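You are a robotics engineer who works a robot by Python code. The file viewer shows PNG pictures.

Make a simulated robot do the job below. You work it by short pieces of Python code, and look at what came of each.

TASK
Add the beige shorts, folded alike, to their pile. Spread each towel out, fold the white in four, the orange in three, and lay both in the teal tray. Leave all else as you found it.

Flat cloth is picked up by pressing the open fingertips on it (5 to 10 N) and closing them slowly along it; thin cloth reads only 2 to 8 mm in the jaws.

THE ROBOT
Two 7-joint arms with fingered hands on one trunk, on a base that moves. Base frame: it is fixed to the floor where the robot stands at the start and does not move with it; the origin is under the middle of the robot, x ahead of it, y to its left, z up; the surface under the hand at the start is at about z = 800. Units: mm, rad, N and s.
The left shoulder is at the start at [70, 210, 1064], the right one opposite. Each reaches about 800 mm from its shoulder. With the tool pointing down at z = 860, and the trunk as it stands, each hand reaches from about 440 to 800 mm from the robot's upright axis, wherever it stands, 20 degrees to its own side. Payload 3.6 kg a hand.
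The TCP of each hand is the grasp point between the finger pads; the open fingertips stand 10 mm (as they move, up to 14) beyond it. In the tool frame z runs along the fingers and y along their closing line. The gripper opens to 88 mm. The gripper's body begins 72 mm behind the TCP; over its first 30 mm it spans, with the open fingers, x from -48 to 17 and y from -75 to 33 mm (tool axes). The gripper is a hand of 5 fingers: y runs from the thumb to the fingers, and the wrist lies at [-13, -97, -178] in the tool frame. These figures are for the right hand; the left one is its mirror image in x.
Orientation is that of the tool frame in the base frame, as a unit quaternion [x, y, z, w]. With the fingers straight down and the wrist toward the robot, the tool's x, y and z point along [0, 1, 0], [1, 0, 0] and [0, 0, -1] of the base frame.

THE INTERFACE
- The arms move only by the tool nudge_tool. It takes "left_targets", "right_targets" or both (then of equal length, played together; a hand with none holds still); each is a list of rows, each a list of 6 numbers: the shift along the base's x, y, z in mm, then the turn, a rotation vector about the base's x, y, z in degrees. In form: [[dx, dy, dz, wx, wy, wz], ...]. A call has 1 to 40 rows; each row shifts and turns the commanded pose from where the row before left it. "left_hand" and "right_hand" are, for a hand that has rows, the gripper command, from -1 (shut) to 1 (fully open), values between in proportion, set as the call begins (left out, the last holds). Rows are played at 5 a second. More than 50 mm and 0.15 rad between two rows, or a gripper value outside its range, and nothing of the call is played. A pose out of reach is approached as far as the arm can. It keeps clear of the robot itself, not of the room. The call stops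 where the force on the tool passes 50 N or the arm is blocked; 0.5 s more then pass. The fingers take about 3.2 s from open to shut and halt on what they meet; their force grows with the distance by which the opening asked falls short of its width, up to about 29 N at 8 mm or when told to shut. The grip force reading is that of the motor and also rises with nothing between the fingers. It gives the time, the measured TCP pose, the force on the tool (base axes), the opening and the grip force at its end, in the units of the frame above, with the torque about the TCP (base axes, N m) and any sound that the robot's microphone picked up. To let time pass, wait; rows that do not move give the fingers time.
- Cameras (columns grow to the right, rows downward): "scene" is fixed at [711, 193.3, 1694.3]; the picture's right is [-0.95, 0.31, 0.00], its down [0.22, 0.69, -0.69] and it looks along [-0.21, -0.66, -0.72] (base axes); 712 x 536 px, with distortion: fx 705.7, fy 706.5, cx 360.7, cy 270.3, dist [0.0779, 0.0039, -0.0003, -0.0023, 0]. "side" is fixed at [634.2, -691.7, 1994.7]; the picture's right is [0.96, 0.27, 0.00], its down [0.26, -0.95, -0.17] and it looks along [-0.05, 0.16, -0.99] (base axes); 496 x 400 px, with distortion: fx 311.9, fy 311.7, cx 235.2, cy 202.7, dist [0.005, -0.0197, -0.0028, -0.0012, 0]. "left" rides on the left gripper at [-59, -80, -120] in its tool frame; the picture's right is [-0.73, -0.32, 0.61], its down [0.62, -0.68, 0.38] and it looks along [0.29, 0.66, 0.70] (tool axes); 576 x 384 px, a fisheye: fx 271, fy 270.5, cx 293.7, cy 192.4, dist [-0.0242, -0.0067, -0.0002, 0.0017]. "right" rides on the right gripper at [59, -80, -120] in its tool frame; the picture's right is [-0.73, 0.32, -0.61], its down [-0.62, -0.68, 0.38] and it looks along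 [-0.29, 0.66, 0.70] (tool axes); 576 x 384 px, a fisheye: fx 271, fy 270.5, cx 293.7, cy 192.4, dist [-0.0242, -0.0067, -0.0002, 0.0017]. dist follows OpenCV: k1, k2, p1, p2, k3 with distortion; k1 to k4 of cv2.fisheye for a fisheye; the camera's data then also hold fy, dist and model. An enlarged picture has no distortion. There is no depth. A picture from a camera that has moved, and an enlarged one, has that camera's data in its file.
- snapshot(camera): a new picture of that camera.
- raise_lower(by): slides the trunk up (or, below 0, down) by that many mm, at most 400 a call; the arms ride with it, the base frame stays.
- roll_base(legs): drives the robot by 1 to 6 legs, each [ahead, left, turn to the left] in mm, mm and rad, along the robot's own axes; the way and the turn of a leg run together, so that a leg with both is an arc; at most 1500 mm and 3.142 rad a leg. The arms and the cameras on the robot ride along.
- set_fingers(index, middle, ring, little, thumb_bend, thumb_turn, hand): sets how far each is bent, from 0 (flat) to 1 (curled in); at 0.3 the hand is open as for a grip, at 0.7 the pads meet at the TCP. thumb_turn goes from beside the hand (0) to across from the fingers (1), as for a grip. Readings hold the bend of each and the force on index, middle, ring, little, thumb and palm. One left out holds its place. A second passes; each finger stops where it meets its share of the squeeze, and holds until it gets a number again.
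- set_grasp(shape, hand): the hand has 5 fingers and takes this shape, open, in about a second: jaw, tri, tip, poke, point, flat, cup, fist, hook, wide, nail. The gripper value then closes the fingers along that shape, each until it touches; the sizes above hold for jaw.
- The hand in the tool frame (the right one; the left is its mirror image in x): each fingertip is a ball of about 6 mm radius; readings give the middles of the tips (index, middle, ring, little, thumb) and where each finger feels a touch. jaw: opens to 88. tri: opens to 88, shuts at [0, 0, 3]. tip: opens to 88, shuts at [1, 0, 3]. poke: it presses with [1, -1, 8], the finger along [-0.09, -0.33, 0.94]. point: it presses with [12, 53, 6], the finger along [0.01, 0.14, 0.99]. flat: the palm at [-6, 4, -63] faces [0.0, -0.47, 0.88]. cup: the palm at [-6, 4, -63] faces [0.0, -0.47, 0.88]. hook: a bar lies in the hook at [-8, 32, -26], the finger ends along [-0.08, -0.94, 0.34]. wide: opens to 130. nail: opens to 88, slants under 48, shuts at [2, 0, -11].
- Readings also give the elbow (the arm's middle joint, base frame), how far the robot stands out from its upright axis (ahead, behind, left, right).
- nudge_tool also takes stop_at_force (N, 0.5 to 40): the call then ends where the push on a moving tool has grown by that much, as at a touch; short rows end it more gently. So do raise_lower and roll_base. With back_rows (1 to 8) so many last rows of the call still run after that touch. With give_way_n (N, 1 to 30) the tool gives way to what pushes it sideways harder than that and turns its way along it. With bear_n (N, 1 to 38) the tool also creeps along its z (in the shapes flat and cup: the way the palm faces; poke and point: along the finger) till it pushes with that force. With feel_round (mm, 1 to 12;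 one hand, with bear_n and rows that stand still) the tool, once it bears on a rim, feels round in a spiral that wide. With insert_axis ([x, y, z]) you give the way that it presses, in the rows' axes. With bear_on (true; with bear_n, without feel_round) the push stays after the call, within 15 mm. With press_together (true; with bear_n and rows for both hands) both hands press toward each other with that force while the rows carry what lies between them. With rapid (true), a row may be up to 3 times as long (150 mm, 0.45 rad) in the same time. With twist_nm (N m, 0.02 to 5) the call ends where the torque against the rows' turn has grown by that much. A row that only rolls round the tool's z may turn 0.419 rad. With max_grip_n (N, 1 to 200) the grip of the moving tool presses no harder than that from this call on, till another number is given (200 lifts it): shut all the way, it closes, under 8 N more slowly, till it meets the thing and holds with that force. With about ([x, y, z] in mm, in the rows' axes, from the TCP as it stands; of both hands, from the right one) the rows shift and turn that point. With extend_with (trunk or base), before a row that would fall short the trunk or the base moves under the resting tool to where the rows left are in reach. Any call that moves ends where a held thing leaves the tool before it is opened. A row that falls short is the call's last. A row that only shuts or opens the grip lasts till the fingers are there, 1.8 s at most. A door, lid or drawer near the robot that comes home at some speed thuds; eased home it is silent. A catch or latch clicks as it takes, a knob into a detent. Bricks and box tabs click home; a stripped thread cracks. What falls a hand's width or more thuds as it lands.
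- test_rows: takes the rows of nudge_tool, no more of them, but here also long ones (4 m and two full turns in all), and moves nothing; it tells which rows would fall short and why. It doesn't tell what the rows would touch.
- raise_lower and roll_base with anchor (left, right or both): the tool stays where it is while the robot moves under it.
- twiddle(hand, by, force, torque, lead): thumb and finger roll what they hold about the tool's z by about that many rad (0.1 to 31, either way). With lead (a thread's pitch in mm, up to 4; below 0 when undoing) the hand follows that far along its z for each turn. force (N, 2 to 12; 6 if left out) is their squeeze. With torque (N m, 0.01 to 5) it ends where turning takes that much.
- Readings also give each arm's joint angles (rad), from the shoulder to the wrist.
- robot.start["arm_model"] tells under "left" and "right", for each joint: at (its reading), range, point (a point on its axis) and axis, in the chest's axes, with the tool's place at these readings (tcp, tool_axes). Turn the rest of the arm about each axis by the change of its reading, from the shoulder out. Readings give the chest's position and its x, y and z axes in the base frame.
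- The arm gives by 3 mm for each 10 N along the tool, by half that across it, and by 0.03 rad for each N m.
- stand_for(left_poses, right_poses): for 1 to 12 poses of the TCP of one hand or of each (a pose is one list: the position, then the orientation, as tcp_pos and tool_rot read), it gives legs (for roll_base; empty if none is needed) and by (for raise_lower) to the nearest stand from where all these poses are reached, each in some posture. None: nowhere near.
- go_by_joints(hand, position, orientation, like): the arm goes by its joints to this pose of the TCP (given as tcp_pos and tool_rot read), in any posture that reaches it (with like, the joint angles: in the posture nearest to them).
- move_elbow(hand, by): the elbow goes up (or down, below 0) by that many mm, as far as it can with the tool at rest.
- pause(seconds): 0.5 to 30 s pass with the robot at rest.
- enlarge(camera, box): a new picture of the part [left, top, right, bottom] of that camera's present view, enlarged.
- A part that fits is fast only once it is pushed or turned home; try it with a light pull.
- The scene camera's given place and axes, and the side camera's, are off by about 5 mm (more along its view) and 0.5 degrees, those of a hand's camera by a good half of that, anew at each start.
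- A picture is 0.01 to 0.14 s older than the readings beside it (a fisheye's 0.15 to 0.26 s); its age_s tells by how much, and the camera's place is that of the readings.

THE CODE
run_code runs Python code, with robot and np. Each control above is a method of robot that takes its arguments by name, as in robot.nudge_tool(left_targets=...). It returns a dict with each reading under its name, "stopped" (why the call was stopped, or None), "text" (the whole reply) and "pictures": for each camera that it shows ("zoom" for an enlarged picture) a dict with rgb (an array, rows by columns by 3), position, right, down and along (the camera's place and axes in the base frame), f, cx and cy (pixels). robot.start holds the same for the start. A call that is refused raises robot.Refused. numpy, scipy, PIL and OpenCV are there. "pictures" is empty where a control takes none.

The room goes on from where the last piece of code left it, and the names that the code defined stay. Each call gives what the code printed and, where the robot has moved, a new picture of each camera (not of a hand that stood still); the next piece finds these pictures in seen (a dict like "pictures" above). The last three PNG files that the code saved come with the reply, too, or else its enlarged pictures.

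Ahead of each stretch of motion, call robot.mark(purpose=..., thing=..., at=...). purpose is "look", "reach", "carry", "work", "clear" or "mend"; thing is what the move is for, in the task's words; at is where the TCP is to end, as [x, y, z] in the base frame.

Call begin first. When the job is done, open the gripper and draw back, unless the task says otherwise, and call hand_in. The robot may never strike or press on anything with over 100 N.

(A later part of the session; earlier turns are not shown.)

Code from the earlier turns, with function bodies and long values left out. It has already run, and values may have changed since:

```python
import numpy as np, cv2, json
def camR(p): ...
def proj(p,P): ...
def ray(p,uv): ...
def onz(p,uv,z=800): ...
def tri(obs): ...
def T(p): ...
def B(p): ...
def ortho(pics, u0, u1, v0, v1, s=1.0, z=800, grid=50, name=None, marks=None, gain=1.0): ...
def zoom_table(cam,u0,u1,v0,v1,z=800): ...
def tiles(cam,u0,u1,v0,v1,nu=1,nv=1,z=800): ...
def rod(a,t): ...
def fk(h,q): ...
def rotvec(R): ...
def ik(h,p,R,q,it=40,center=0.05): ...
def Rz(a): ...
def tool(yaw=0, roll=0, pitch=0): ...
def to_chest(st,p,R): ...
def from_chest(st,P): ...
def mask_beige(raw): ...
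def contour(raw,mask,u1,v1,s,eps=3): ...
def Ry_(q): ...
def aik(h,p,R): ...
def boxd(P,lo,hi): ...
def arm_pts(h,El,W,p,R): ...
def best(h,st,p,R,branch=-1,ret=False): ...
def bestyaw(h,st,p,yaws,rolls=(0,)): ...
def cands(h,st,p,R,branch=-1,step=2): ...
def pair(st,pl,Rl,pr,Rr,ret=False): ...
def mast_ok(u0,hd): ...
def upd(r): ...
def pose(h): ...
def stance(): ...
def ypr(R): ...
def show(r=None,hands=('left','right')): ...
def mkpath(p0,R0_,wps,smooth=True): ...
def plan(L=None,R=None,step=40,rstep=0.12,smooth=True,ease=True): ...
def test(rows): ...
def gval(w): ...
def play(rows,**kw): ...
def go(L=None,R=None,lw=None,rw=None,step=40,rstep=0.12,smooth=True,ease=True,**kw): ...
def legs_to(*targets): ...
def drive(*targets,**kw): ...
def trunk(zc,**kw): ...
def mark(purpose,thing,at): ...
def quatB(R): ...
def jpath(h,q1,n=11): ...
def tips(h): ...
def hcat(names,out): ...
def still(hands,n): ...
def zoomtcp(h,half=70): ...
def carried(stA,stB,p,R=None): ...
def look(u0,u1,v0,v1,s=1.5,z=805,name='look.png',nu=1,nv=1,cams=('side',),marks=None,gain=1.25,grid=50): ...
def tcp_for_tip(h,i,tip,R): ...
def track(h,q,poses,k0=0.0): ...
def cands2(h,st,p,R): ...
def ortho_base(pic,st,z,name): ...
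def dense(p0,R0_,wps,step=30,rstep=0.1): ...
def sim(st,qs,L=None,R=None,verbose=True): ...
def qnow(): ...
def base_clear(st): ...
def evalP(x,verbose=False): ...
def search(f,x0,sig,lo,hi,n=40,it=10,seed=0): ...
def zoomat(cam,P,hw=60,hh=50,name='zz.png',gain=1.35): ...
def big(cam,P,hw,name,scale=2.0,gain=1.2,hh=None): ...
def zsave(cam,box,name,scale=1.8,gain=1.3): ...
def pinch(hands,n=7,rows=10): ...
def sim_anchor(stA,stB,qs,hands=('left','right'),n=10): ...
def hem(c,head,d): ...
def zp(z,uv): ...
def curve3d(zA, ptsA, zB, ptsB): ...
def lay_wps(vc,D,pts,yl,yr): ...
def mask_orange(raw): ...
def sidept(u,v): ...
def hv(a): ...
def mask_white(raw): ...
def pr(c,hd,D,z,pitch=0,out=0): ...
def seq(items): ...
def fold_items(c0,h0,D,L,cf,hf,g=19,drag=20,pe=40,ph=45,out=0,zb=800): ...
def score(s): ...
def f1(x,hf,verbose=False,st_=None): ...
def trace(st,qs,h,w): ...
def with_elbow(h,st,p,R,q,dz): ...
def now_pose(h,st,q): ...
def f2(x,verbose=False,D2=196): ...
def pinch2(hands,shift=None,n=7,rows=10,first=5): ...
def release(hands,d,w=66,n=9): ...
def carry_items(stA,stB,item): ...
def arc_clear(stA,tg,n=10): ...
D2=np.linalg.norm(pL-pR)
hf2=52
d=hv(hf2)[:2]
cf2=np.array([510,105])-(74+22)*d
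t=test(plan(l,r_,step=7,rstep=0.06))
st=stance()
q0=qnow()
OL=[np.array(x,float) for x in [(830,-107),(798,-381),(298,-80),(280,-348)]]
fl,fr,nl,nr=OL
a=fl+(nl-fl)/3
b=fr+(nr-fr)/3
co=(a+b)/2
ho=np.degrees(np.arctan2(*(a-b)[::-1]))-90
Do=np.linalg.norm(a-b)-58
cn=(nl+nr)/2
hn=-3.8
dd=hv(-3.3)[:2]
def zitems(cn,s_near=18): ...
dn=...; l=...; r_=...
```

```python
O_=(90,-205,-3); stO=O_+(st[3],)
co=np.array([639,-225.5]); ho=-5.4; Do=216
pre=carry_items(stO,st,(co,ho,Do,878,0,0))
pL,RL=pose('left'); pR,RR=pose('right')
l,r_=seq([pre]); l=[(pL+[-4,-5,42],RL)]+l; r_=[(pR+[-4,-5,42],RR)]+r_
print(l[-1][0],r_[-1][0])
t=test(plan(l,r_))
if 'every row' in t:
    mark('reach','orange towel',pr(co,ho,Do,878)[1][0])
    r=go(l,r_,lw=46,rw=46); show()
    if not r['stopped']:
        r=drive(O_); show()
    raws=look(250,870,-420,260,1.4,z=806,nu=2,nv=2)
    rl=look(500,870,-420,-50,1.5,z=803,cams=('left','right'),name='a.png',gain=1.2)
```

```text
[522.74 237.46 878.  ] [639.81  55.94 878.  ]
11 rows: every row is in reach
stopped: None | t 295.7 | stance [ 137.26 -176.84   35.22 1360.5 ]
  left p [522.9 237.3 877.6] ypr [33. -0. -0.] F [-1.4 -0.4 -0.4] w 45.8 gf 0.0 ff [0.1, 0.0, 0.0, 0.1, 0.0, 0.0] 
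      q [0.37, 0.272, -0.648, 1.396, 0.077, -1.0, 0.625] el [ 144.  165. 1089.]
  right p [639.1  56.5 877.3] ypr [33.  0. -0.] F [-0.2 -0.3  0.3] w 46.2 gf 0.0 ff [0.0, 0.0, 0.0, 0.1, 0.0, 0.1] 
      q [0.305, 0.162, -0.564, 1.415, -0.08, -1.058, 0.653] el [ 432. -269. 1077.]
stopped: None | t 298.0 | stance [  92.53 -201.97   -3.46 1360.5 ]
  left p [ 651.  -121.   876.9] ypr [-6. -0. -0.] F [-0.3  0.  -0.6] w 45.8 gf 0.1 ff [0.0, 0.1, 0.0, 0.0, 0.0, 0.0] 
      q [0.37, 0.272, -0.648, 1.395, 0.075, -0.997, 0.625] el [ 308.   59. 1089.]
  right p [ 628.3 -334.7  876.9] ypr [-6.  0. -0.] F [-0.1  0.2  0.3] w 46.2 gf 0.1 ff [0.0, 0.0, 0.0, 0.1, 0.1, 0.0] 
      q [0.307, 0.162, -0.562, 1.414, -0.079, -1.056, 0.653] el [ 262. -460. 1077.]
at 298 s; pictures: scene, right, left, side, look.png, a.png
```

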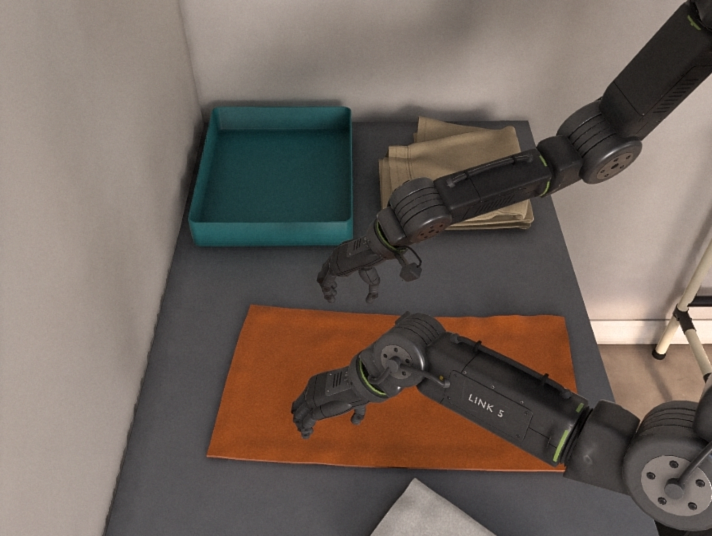

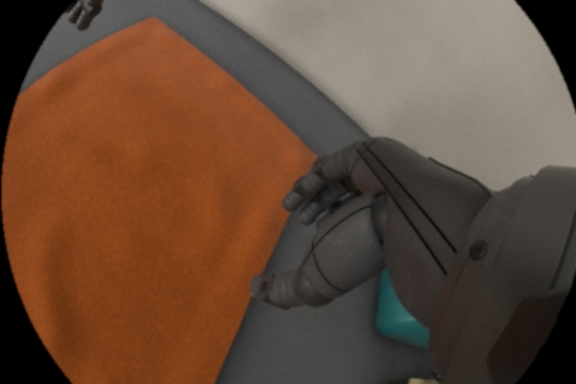

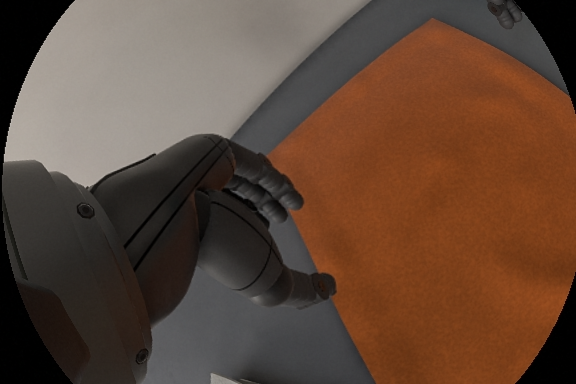

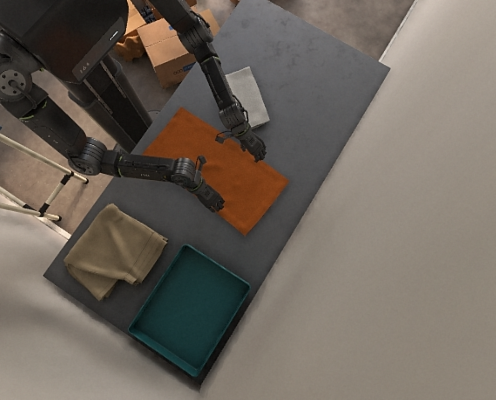

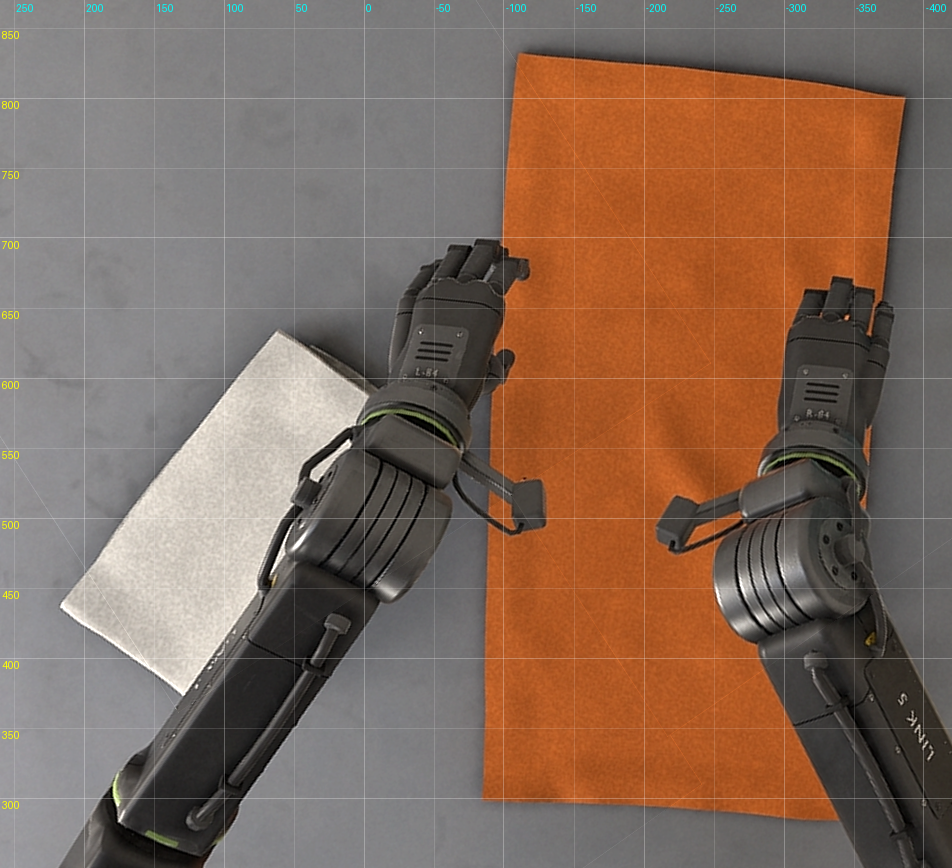

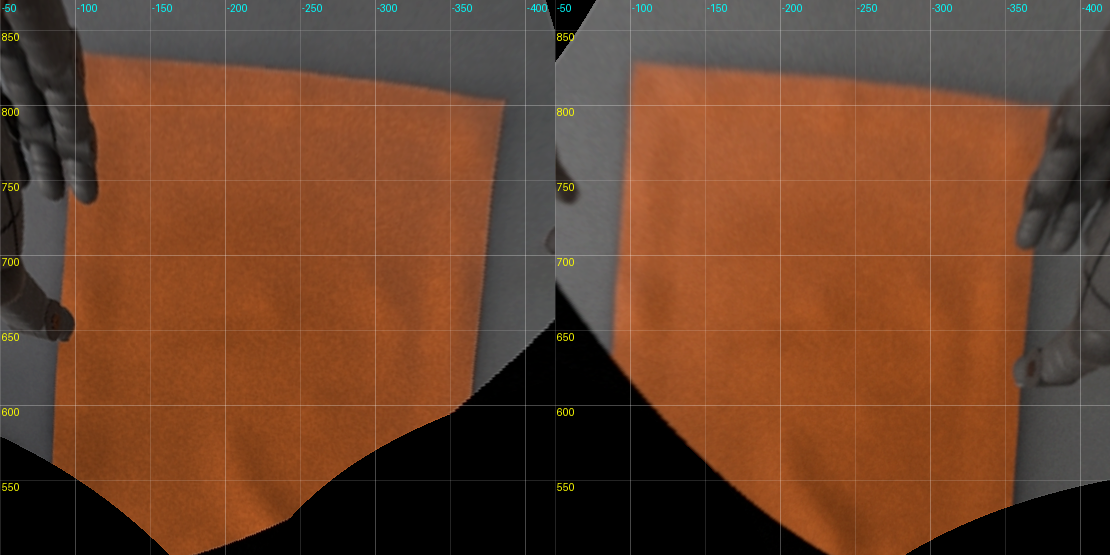

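```python
l=[(np.array([653.5,-119.5,818]),tool(-5.6))]; r_=[(np.array([631.5,-333,818]),tool(-5.6))]
mark('reach','orange towel',r_[-1][0])
r=go(l,r_,step=22); show()
mark('work','orange towel',r_[-1][0]-[0,0,6])
r=pinch2(('left','right'),None,n=7,first=4)
raws=look(250,870,-420,-50,1.4,z=803,cams=('side','scene'),nu=2,nv=1)
zoomtcp('left',110); zoomtcp('right',110); hcat(['left_z.png','right_z.png'],'zz.png')
```

```text
stopped: None | t 300.1 | stance [  92.44 -202.     -3.46 1360.8 ]
  left p [ 652.7 -120.8  819.2] ypr [-6. -0. -0.] F [-0.9 -0.9 -0.3] w 45.8 gf 0.1 ff [0.0, 0.0, 0.0, 0.0, 0.0, 0.1] 
      q [0.384, 0.206, -0.66, 1.14, 0.026, -0.791, 0.642] el [ 313.   38. 1088.]
  right p [ 630.7 -333.5  819.2] ypr [-6.  0. -0.] F [-0.5  0.   1. ] w 46.2 gf 0.0 ff [0.1, 0.1, 0.1, 0.0, 0.1, 0.0] 
      q [0.353, 0.14, -0.639, 1.155, -0.112, -0.855, 0.756] el [ 275. -452. 1082.]
stopped: None | t 301.7 | stance [  92.44 -202.     -3.46 1361.  ]
  left p [ 653.2 -121.   812.7] ypr [-6.  0.  0.] F [-1.8  0.1  9.2] w 47.2 gf 0.1 ff [0.0, 0.0, 0.1, 0.0, 0.0, 0.0] 
      q [0.391, 0.19, -0.661, 1.091, 0.003, -0.757, 0.648] el [ 314.   34. 1088.]
  right p [ 630.3 -334.4  812.9] ypr [-6. -0.  0.] F [0.1 0.3 4.7] w 46.2 gf 0.1 ff [0.0, 0.1, 0.1, 0.0, 0.0, 0.0] 
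      q [0.36, 0.129, -0.639, 1.114, -0.122, -0.824, 0.761] el [ 277. -449. 1082.]
stopped: None | t 306.0 | stance [  92.53 -201.97   -3.46 1360.9 ]
  left p [ 653.2 -121.5  813.1] ypr [-6.  0.  0.] F [-0.2 -0.9  7. ] w 0.0 gf 29.2 ff [0.0, 0.0, 0.0, 0.0, 0.0, 0.0] 
      q [0.391, 0.19, -0.661, 1.094, 0.003, -0.761, 0.648] el [ 314.   34. 1088.]
  right p [ 630.3 -333.8  813.3] ypr [-6.  0. -0.] F [-0.4  0.3  6.8] w 0.0 gf 28.9 ff [0.1, 0.0, 0.0, 0.1, 0.0, 0.0] 
      q [0.358, 0.129, -0.637, 1.117, -0.122, -0.827, 0.759] el [ 277. -449. 1082.]
    left [[-4.6, 2.0, 4.1], [9.8, 2.1, 4.0], [22.5, -1.7, 1.3], [35.9, 0.8, -10.2], [0.9, -11.3, 3.8]]
    right [[5.3, 3.9, 3.7], [-7.4, 3.2, 4.0], [-24.6, 0.1, 1.2], [-35.5, -0.2, -10.2], [-0.5, -9.1, 3.9]]
at 306 s; pictures: scene, right, left, side, look.png, zz.png
```

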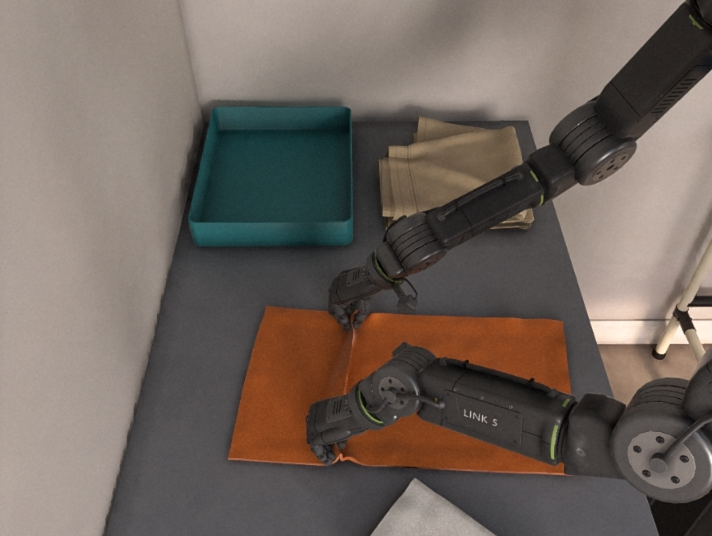

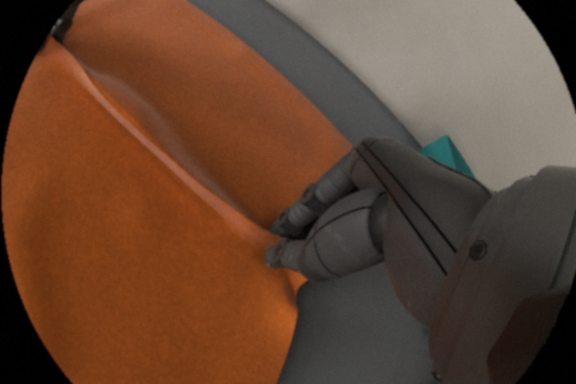

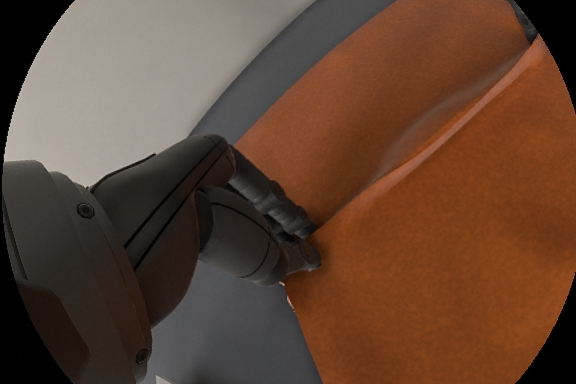

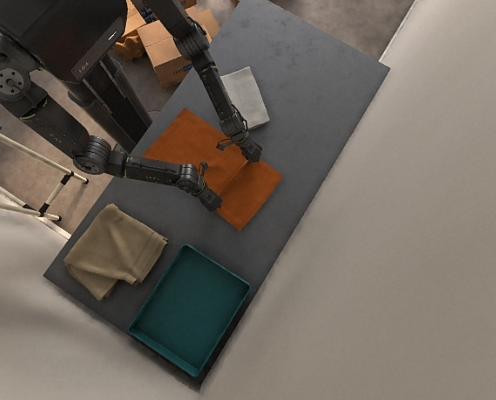

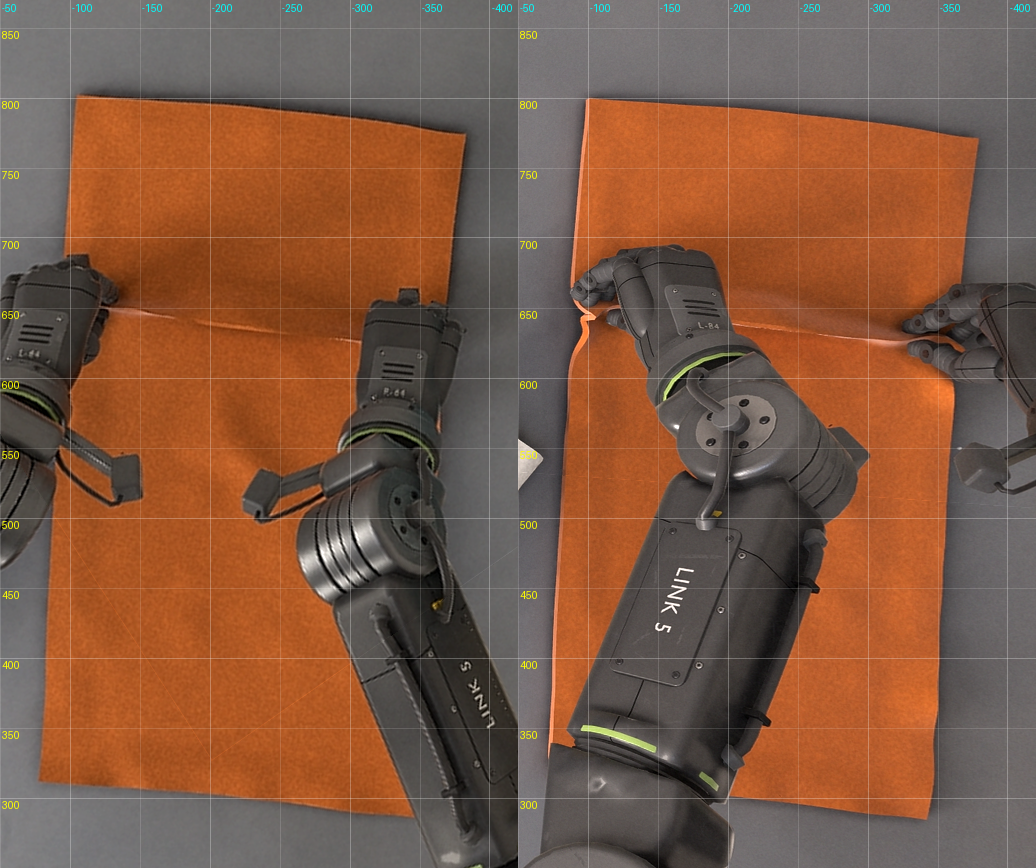

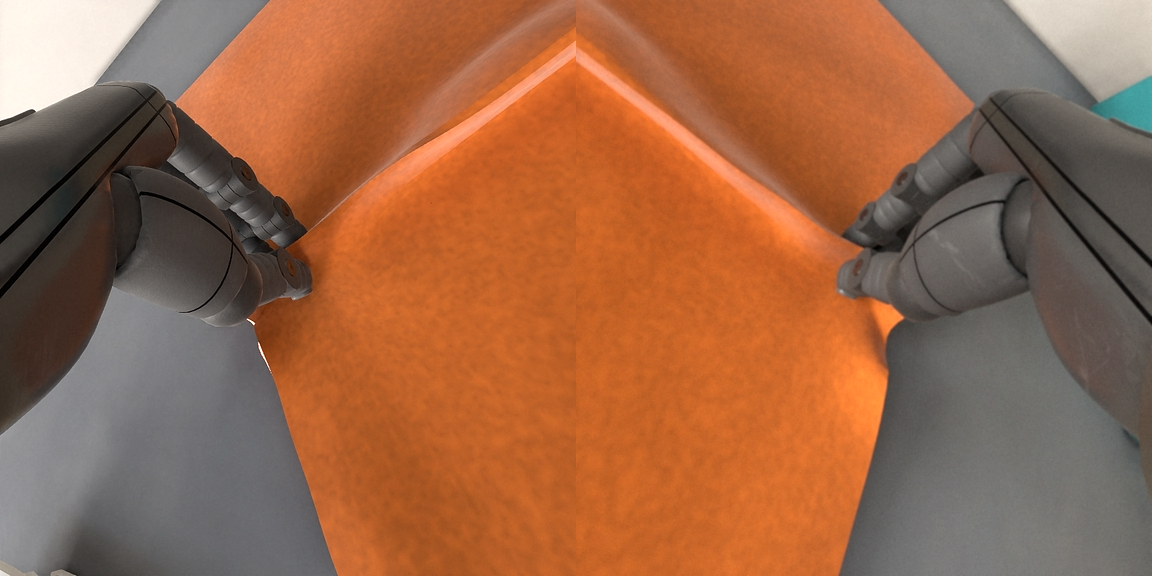

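```python
pL,RL=pose('left'); pR,RR=pose('right'); co=((pL+pR)/2)[:2]; Do=np.linalg.norm(pL-pR); ho=-5.8; print(co,Do)
cn=np.array([298,-207.5]); hn=-5.5; dd=(co-cn)/np.linalg.norm(co-cn); print(np.linalg.norm(co-cn),dd)
up=[(cn+dd*324,ho,Do,842,4,0),(cn+dd*265,ho,Do,900,18,0),(cn+dd*185,hn,Do,958,32,0)]
dn=[(cn+dd*104,hn,Do,905,36,0),(cn+dd*50,hn,Do,853,38,0),(cn+dd*16,hn,Do,826,38,0)]
l,r_=seq(up+dn); t=test(plan(l,r_,step=25))
if 'every row' in t:
    l,r_=seq(up); mark('work','orange towel',r_[-1][0])
    r=go(l,r_,step=25); show()
    raws=look(250,650,-420,-30,1.4,z=803,cams=('side','scene'),nu=1,nv=1)
```

```text
[ 641.75 -227.66] 213.52210658383828
344.3361879664541 [ 1.   -0.06]
20 rows: every row is in reach
stopped: None | t 308.7 | stance [  92.53 -201.97   -3.46 1360.4 ]
  left p [ 492.5 -111.6  955.7] ypr [-6. -0. 32.] F [-0.3  0.9 -0.9] w 0.0 gf 29.3 ff [0.1, 0.0, 0.0, 0.0, 0.0, 0.0] 
      q [-0.4, 0.358, -0.524, 2.108, -0.857, -0.684, 1.059] el [  90.  101. 1081.]
  right p [ 472.5 -324.7  955.4] ypr [-6. -0. 32.] F [-0.5  2.3  1. ] w 0.0 gf 28.8 ff [0.1, 0.0, 0.0, 0.0, 0.1, 0.1] 
      q [-0.358, 0.333, -0.644, 2.082, -1.005, -0.833, 1.171] el [  62. -497. 1075.]
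at 309 s; pictures: scene, right, left, side, look.png
```

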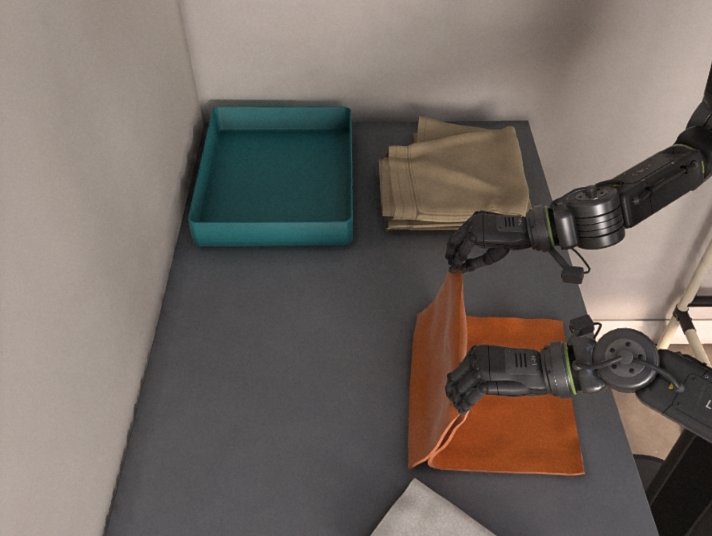

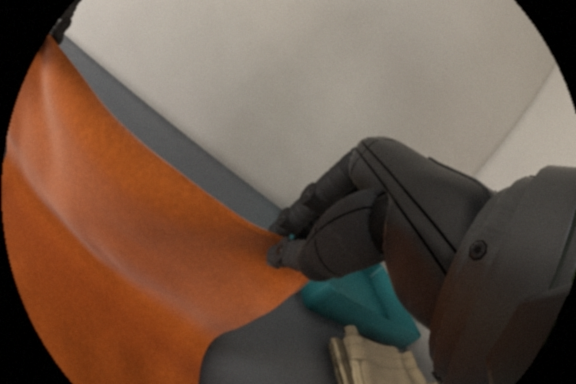

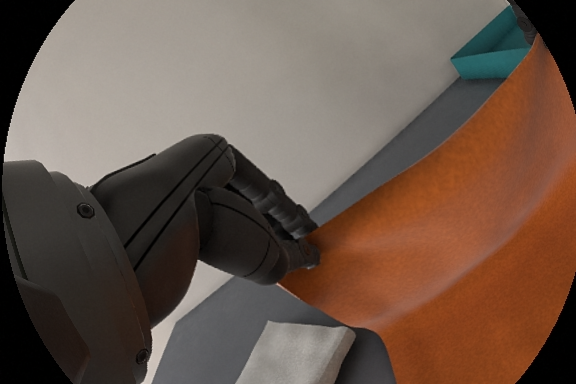

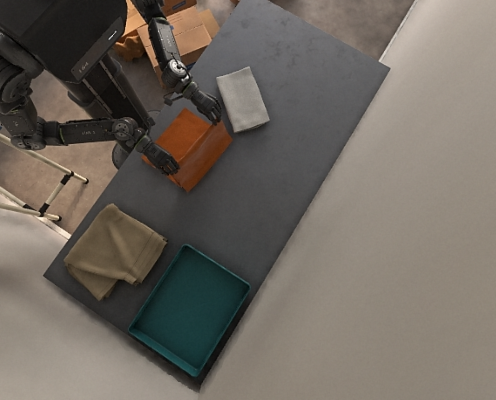

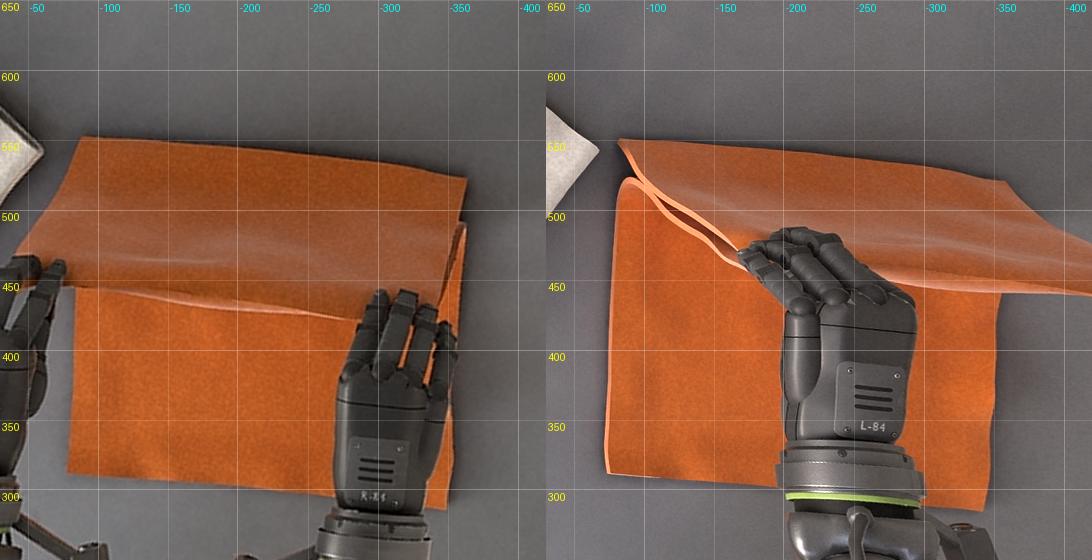

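```python
l,r_=seq(dn); mark('work','orange towel',r_[-1][0])
r=go(l,r_,step=22); show()
raws=look(240,560,-400,-30,1.7,z=810,cams=('side','scene'),nu=1,nv=1)
zoomtcp('left',130); zoomtcp('right',130); hcat(['left_z.png','right_z.png'],'zz.png')
```

```text
stopped: None | t 312.3 | stance [  92.53 -201.97   -3.46 1360.6 ]
  left p [ 323.6 -101.4  825.6] ypr [-5.  0. 38.] F [-0.7  0.2  0.7] w 0.0 gf 29.2 ff [0.0, 0.0, 0.0, 0.0, 0.0, 0.0] 
      q [-0.627, 0.37, -0.714, 1.585, -2.023, -0.871, 2.234] el [  27.  104. 1111.]
  right p [ 302.7 -314.8  825.5] ypr [-6.  0. 38.] F [-1.   4.   2.5] w 0.0 gf 29.1 ff [0.0, 0.0, 0.1, 0.0, 0.1, 0.0] 
      q [-0.564, 0.356, -0.852, 1.552, -1.895, -1.021, 2.154] el [   2. -496. 1101.]
at 312 s; pictures: scene, right, left, side, look.png, zz.png
```

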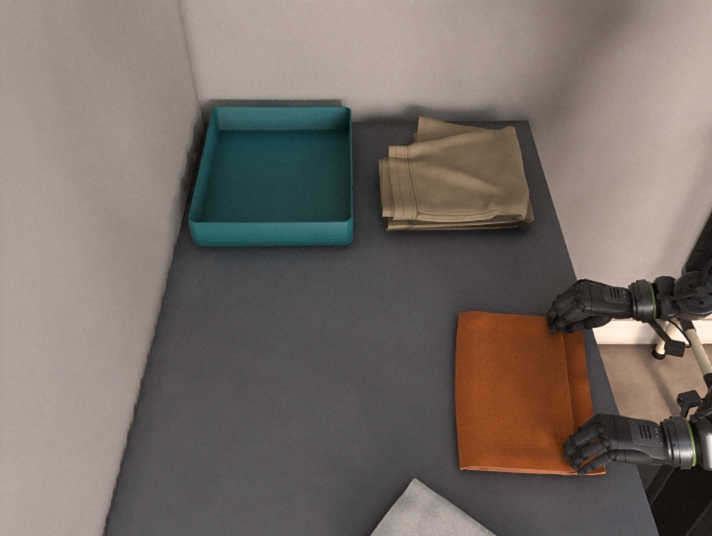

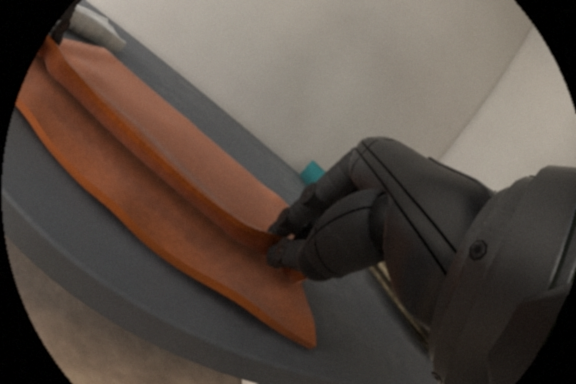

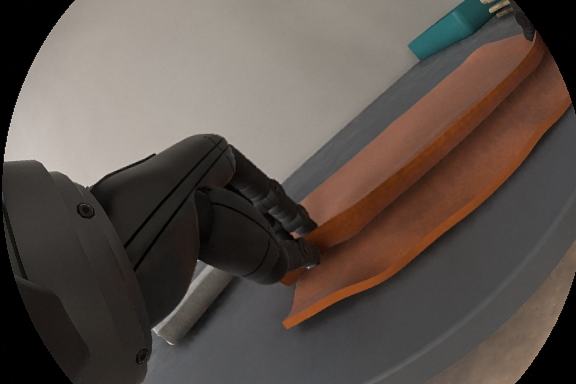

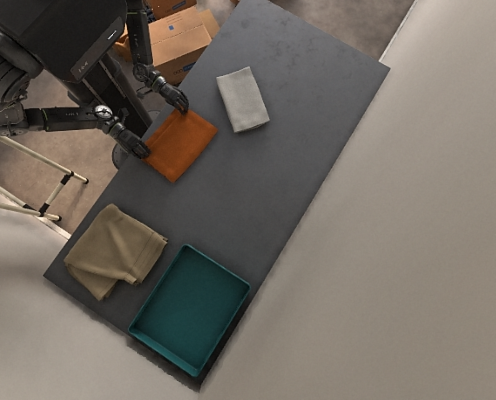

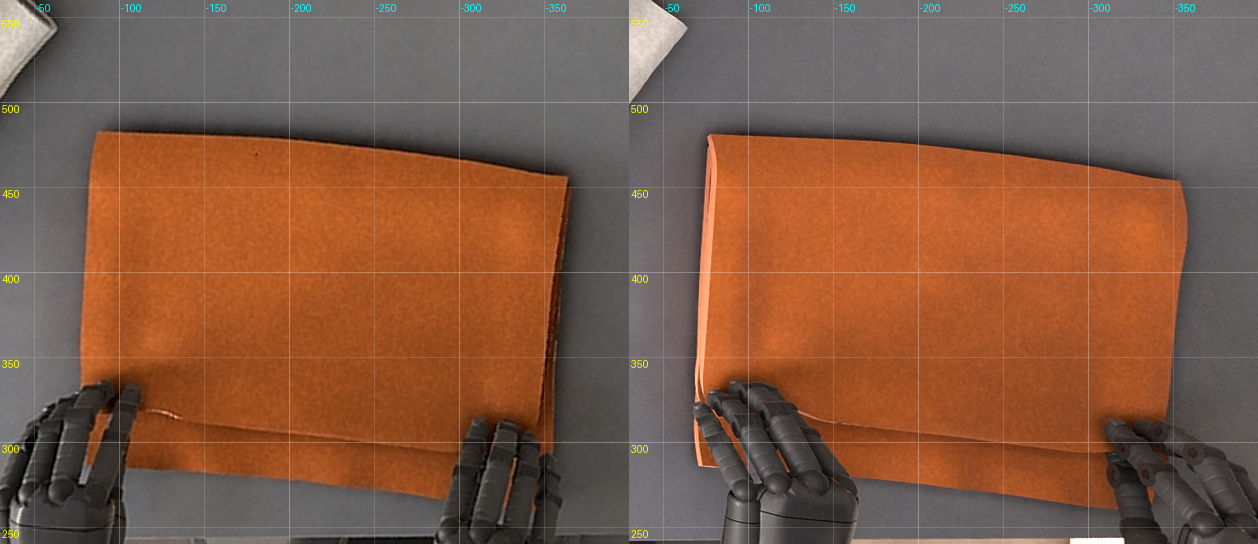

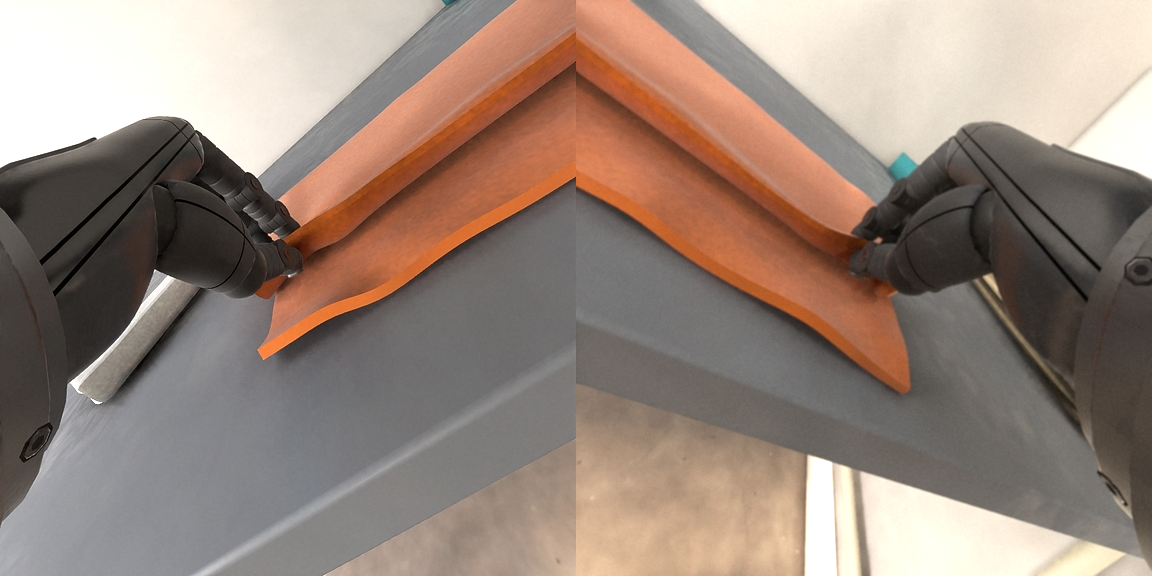

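```python
cn=np.array([272.5,-205.5]); hn=-5.6
up=[(cn+dd*80,hn,Do,878,36,0),(cn+dd*140,hn,Do,938,34,0),(cn+dd*200,hn,Do,976,32,0)]
l,r_=seq(up); t=test(plan(l,r_,step=25))
if 'every row' in t:
    mark('mend','orange towel',r_[-1][0])
    r=go(l,r_,step=25); show()
    raws=look(240,600,-420,-30,1.5,z=803,cams=('side','scene'),nu=1,nv=1)
    big('scene',[440,-90,860],75,'a.png',scale=1.2,gain=1.3)
```

```text
10 rows: every row is in reach
stopped: None | t 315.0 | stance [  92.44 -202.     -3.46 1360.  ]
  left p [ 483.3 -111.7  975.1] ypr [-6. -0. 32.] F [-1.2  0.5 -1.6] w 0.0 gf 28.7 ff [0.0, 0.0, 0.0, 0.1, 0.0, 0.0] 
      q [-0.459, 0.321, -0.483, 2.187, -0.824, -0.674, 0.956] el [  73.   92. 1084.]
  right p [ 463.1 -323.1  975.5] ypr [-5.  0. 32.] F [-0.2  3.   0.4] w 0.0 gf 28.6 ff [0.1, 0.1, 0.0, 0.0, 0.1, 0.0] 
      q [-0.414, 0.305, -0.614, 2.166, -0.984, -0.826, 1.082] el [  46. -489. 1078.]
at 316 s; pictures: scene, right, left, side, look.png, a.png
```

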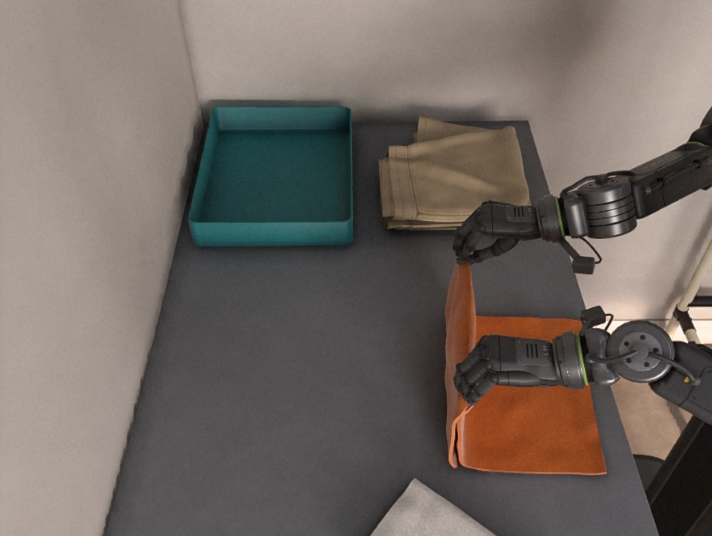

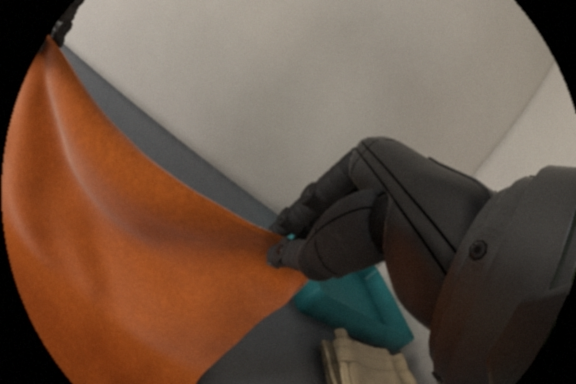

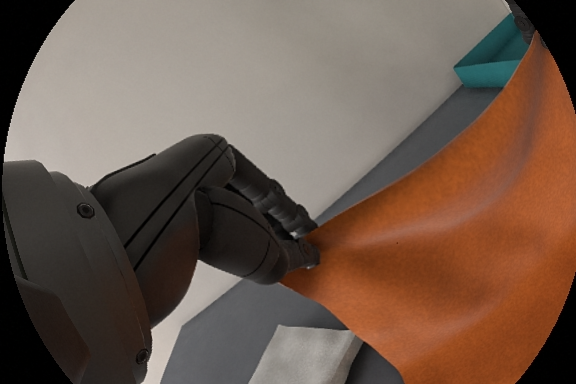

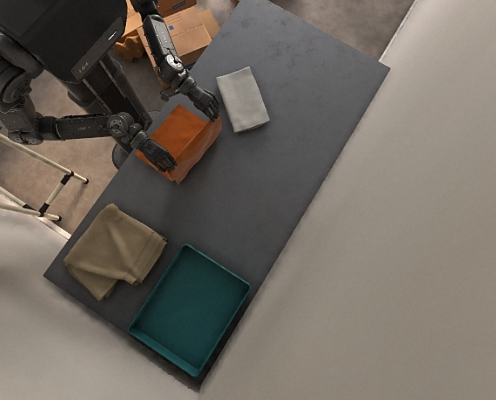

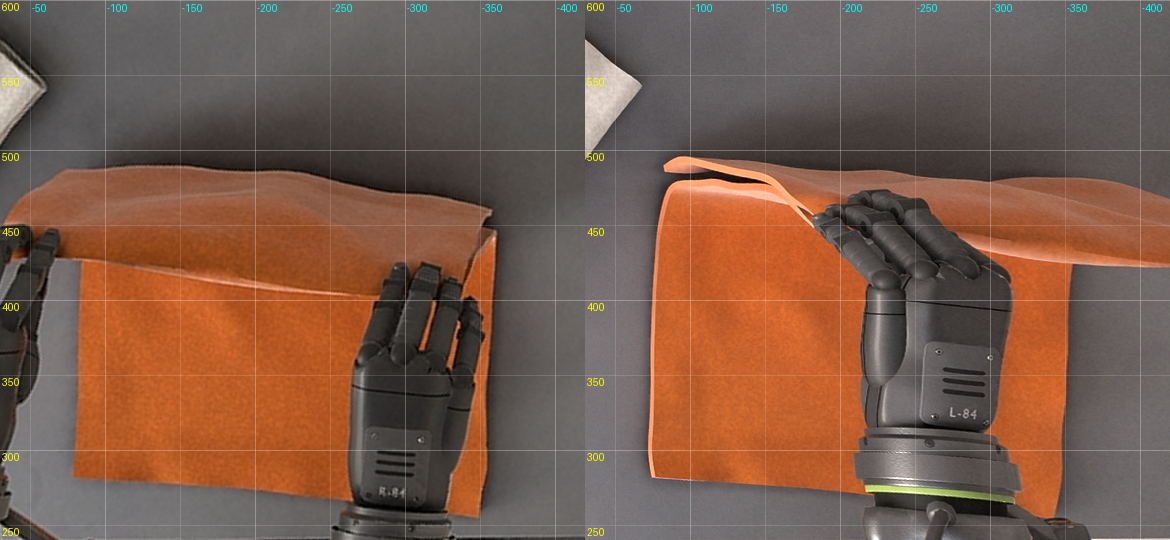

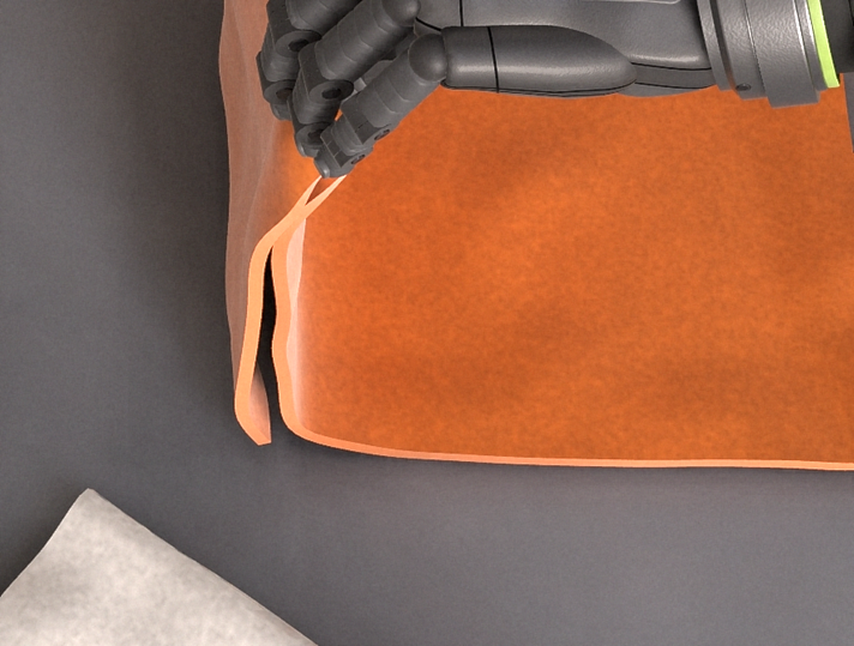

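```python
cn=np.array([268.5,-207.5]); hn=-5.6
dn=[(cn+dd*140,hn,Do,945,34,0),(cn+dd*82,hn,Do,892,37,0),(cn+dd*48,hn,Do,850,38,0),(cn+dd*33,hn,Do,826,38,0)]
l,r_=seq(dn); t=test(plan(l,r_,step=22))
if 'every row' in t:
    mark('work','orange towel',r_[-1][0])
    r=go(l,r_,step=22); show()
    raws=look(230,550,-400,-30,1.7,z=810,cams=('side','scene'),nu=1,nv=1)
    big('scene',[400,-80,815],75,'a.png',scale=1.5,gain=1.3,hh=30)
```

```text
12 rows: every row is in reach
stopped: None | t 320.7 | stance [  92.53 -201.97   -3.46 1360.3 ]
  left p [ 311.6 -102.3  826.4] ypr [-5.  0. 38.] F [-0.3  0.5 -0.4] w 0.0 gf 29.3 ff [0.0, 0.1, 0.0, 0.0, 0.1, 0.0] 
      q [-0.658, 0.365, -0.709, 1.588, -2.051, -0.878, 2.248] el [  19.  102. 1115.]
  right p [ 290.7 -315.7  826.5] ypr [-5. -0. 37.] F [-0.8  3.1  1.5] w 0.0 gf 28.9 ff [0.0, 0.0, 0.0, 0.1, 0.0, 0.0] 
      q [-0.602, 0.354, -0.834, 1.559, -1.93, -1.019, 2.166] el [  -7. -495. 1106.]
at 321 s; pictures: scene, right, left, side, look.png, a.png
```

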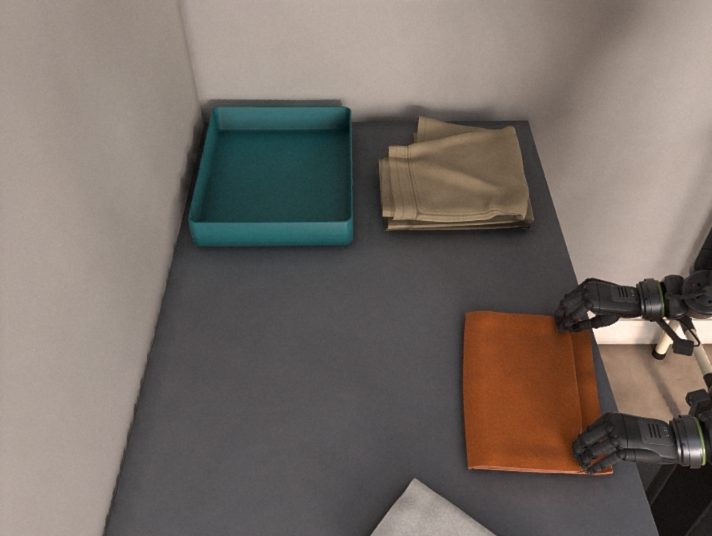

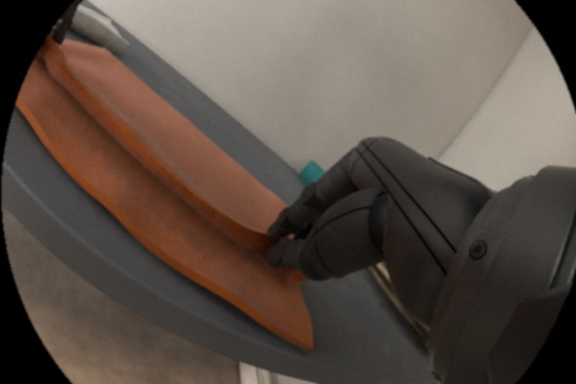

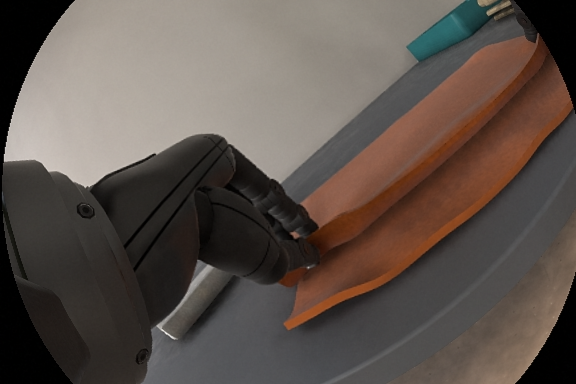

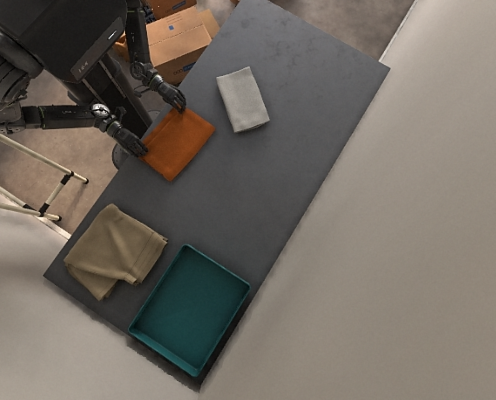

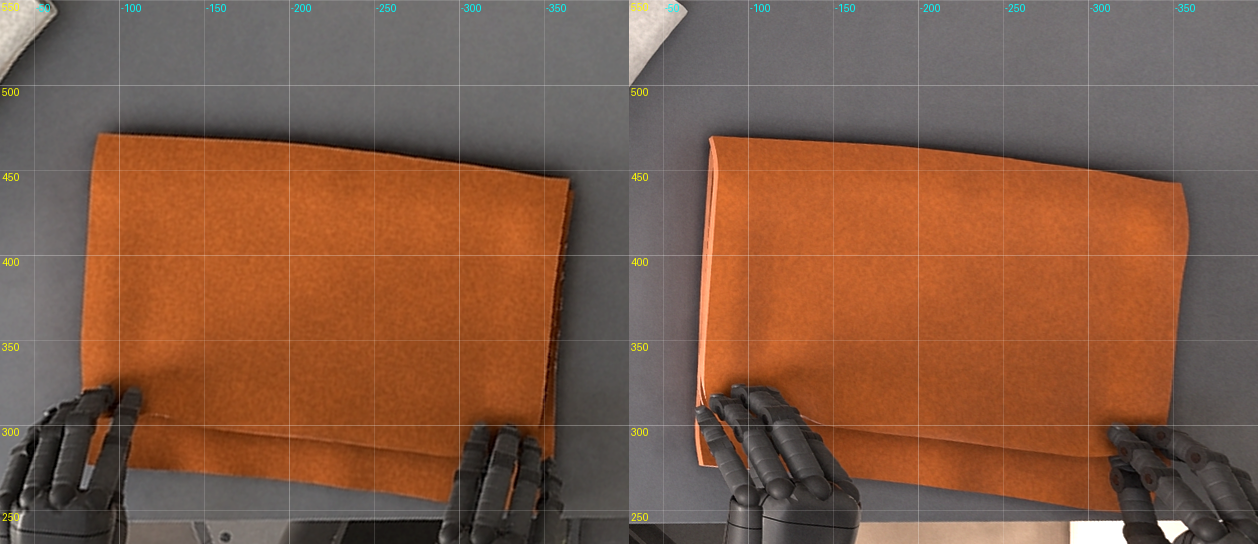

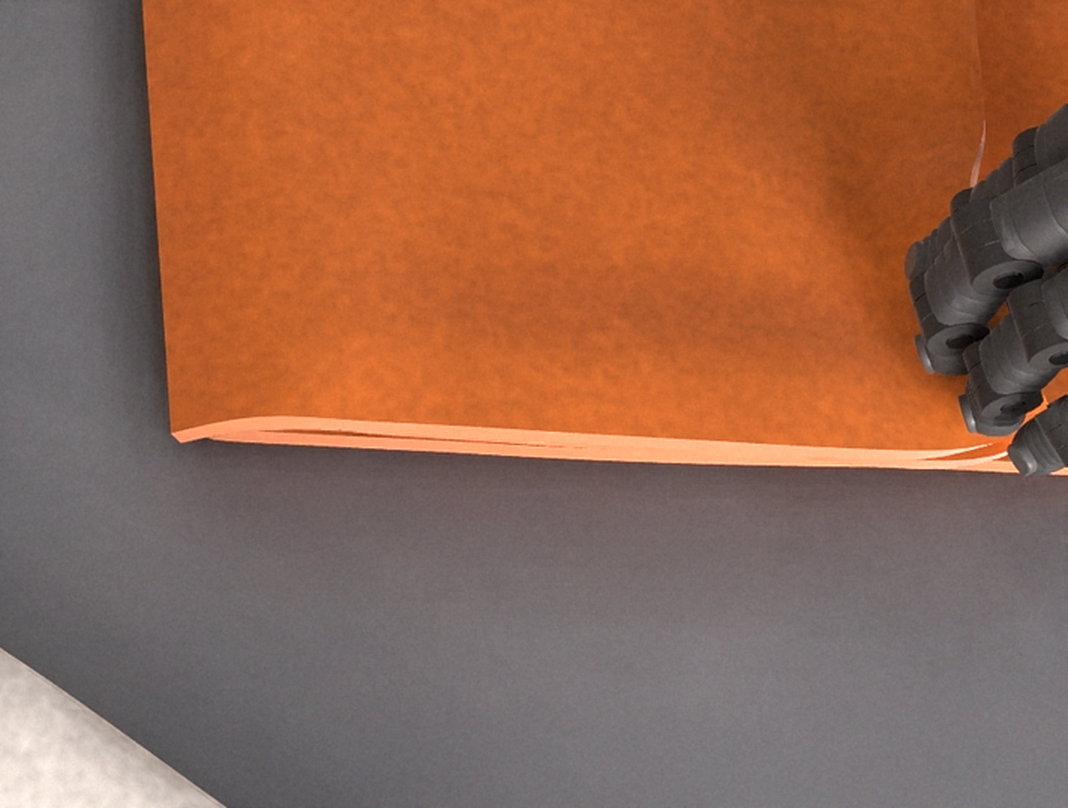

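```python
pL,RL=pose('left'); pR,RR=pose('right'); cc=((pL+pR)/2)[:2]
l,r_=seq([(cc-3*dd,hn,Do,843,34,0)])
mark('clear','orange towel',r_[-1][0])
r=go(l,r_,lw=64,rw=64,step=2.0,ease=False); show()
raws=look(230,550,-400,-30,1.7,z=808,cams=('side','scene'),nu=1,nv=1)
zoomtcp('left',130); zoomtcp('right',130); hcat(['left_z.png','right_z.png'],'zz.png')
```

```text
stopped: None | t 323.2 | stance [  92.44 -202.     -3.46 1360.2 ]
  left p [ 308.4 -102.7  842.6] ypr [-6. -0. 34.] F [-0.9  0.6 -1.9] w 64.5 gf 0.1 ff [0.0, 0.0, 0.1, 0.1, 0.0, 0.0] 
      q [-0.737, 0.367, -0.646, 1.724, -1.979, -0.768, 2.135] el [   1.  106. 1128.]
  right p [ 286.8 -315.   842.2] ypr [-6. -0. 34.] F [-0.8  2.2  0.7] w 65.0 gf 0.0 ff [0.0, 0.0, 0.1, 0.1, 0.0, 0.0] 
      q [-0.661, 0.368, -0.805, 1.682, -1.854, -0.967, 2.049] el [ -21. -499. 1116.]
at 323 s; pictures: scene, right, left, side, look.png, zz.png
```

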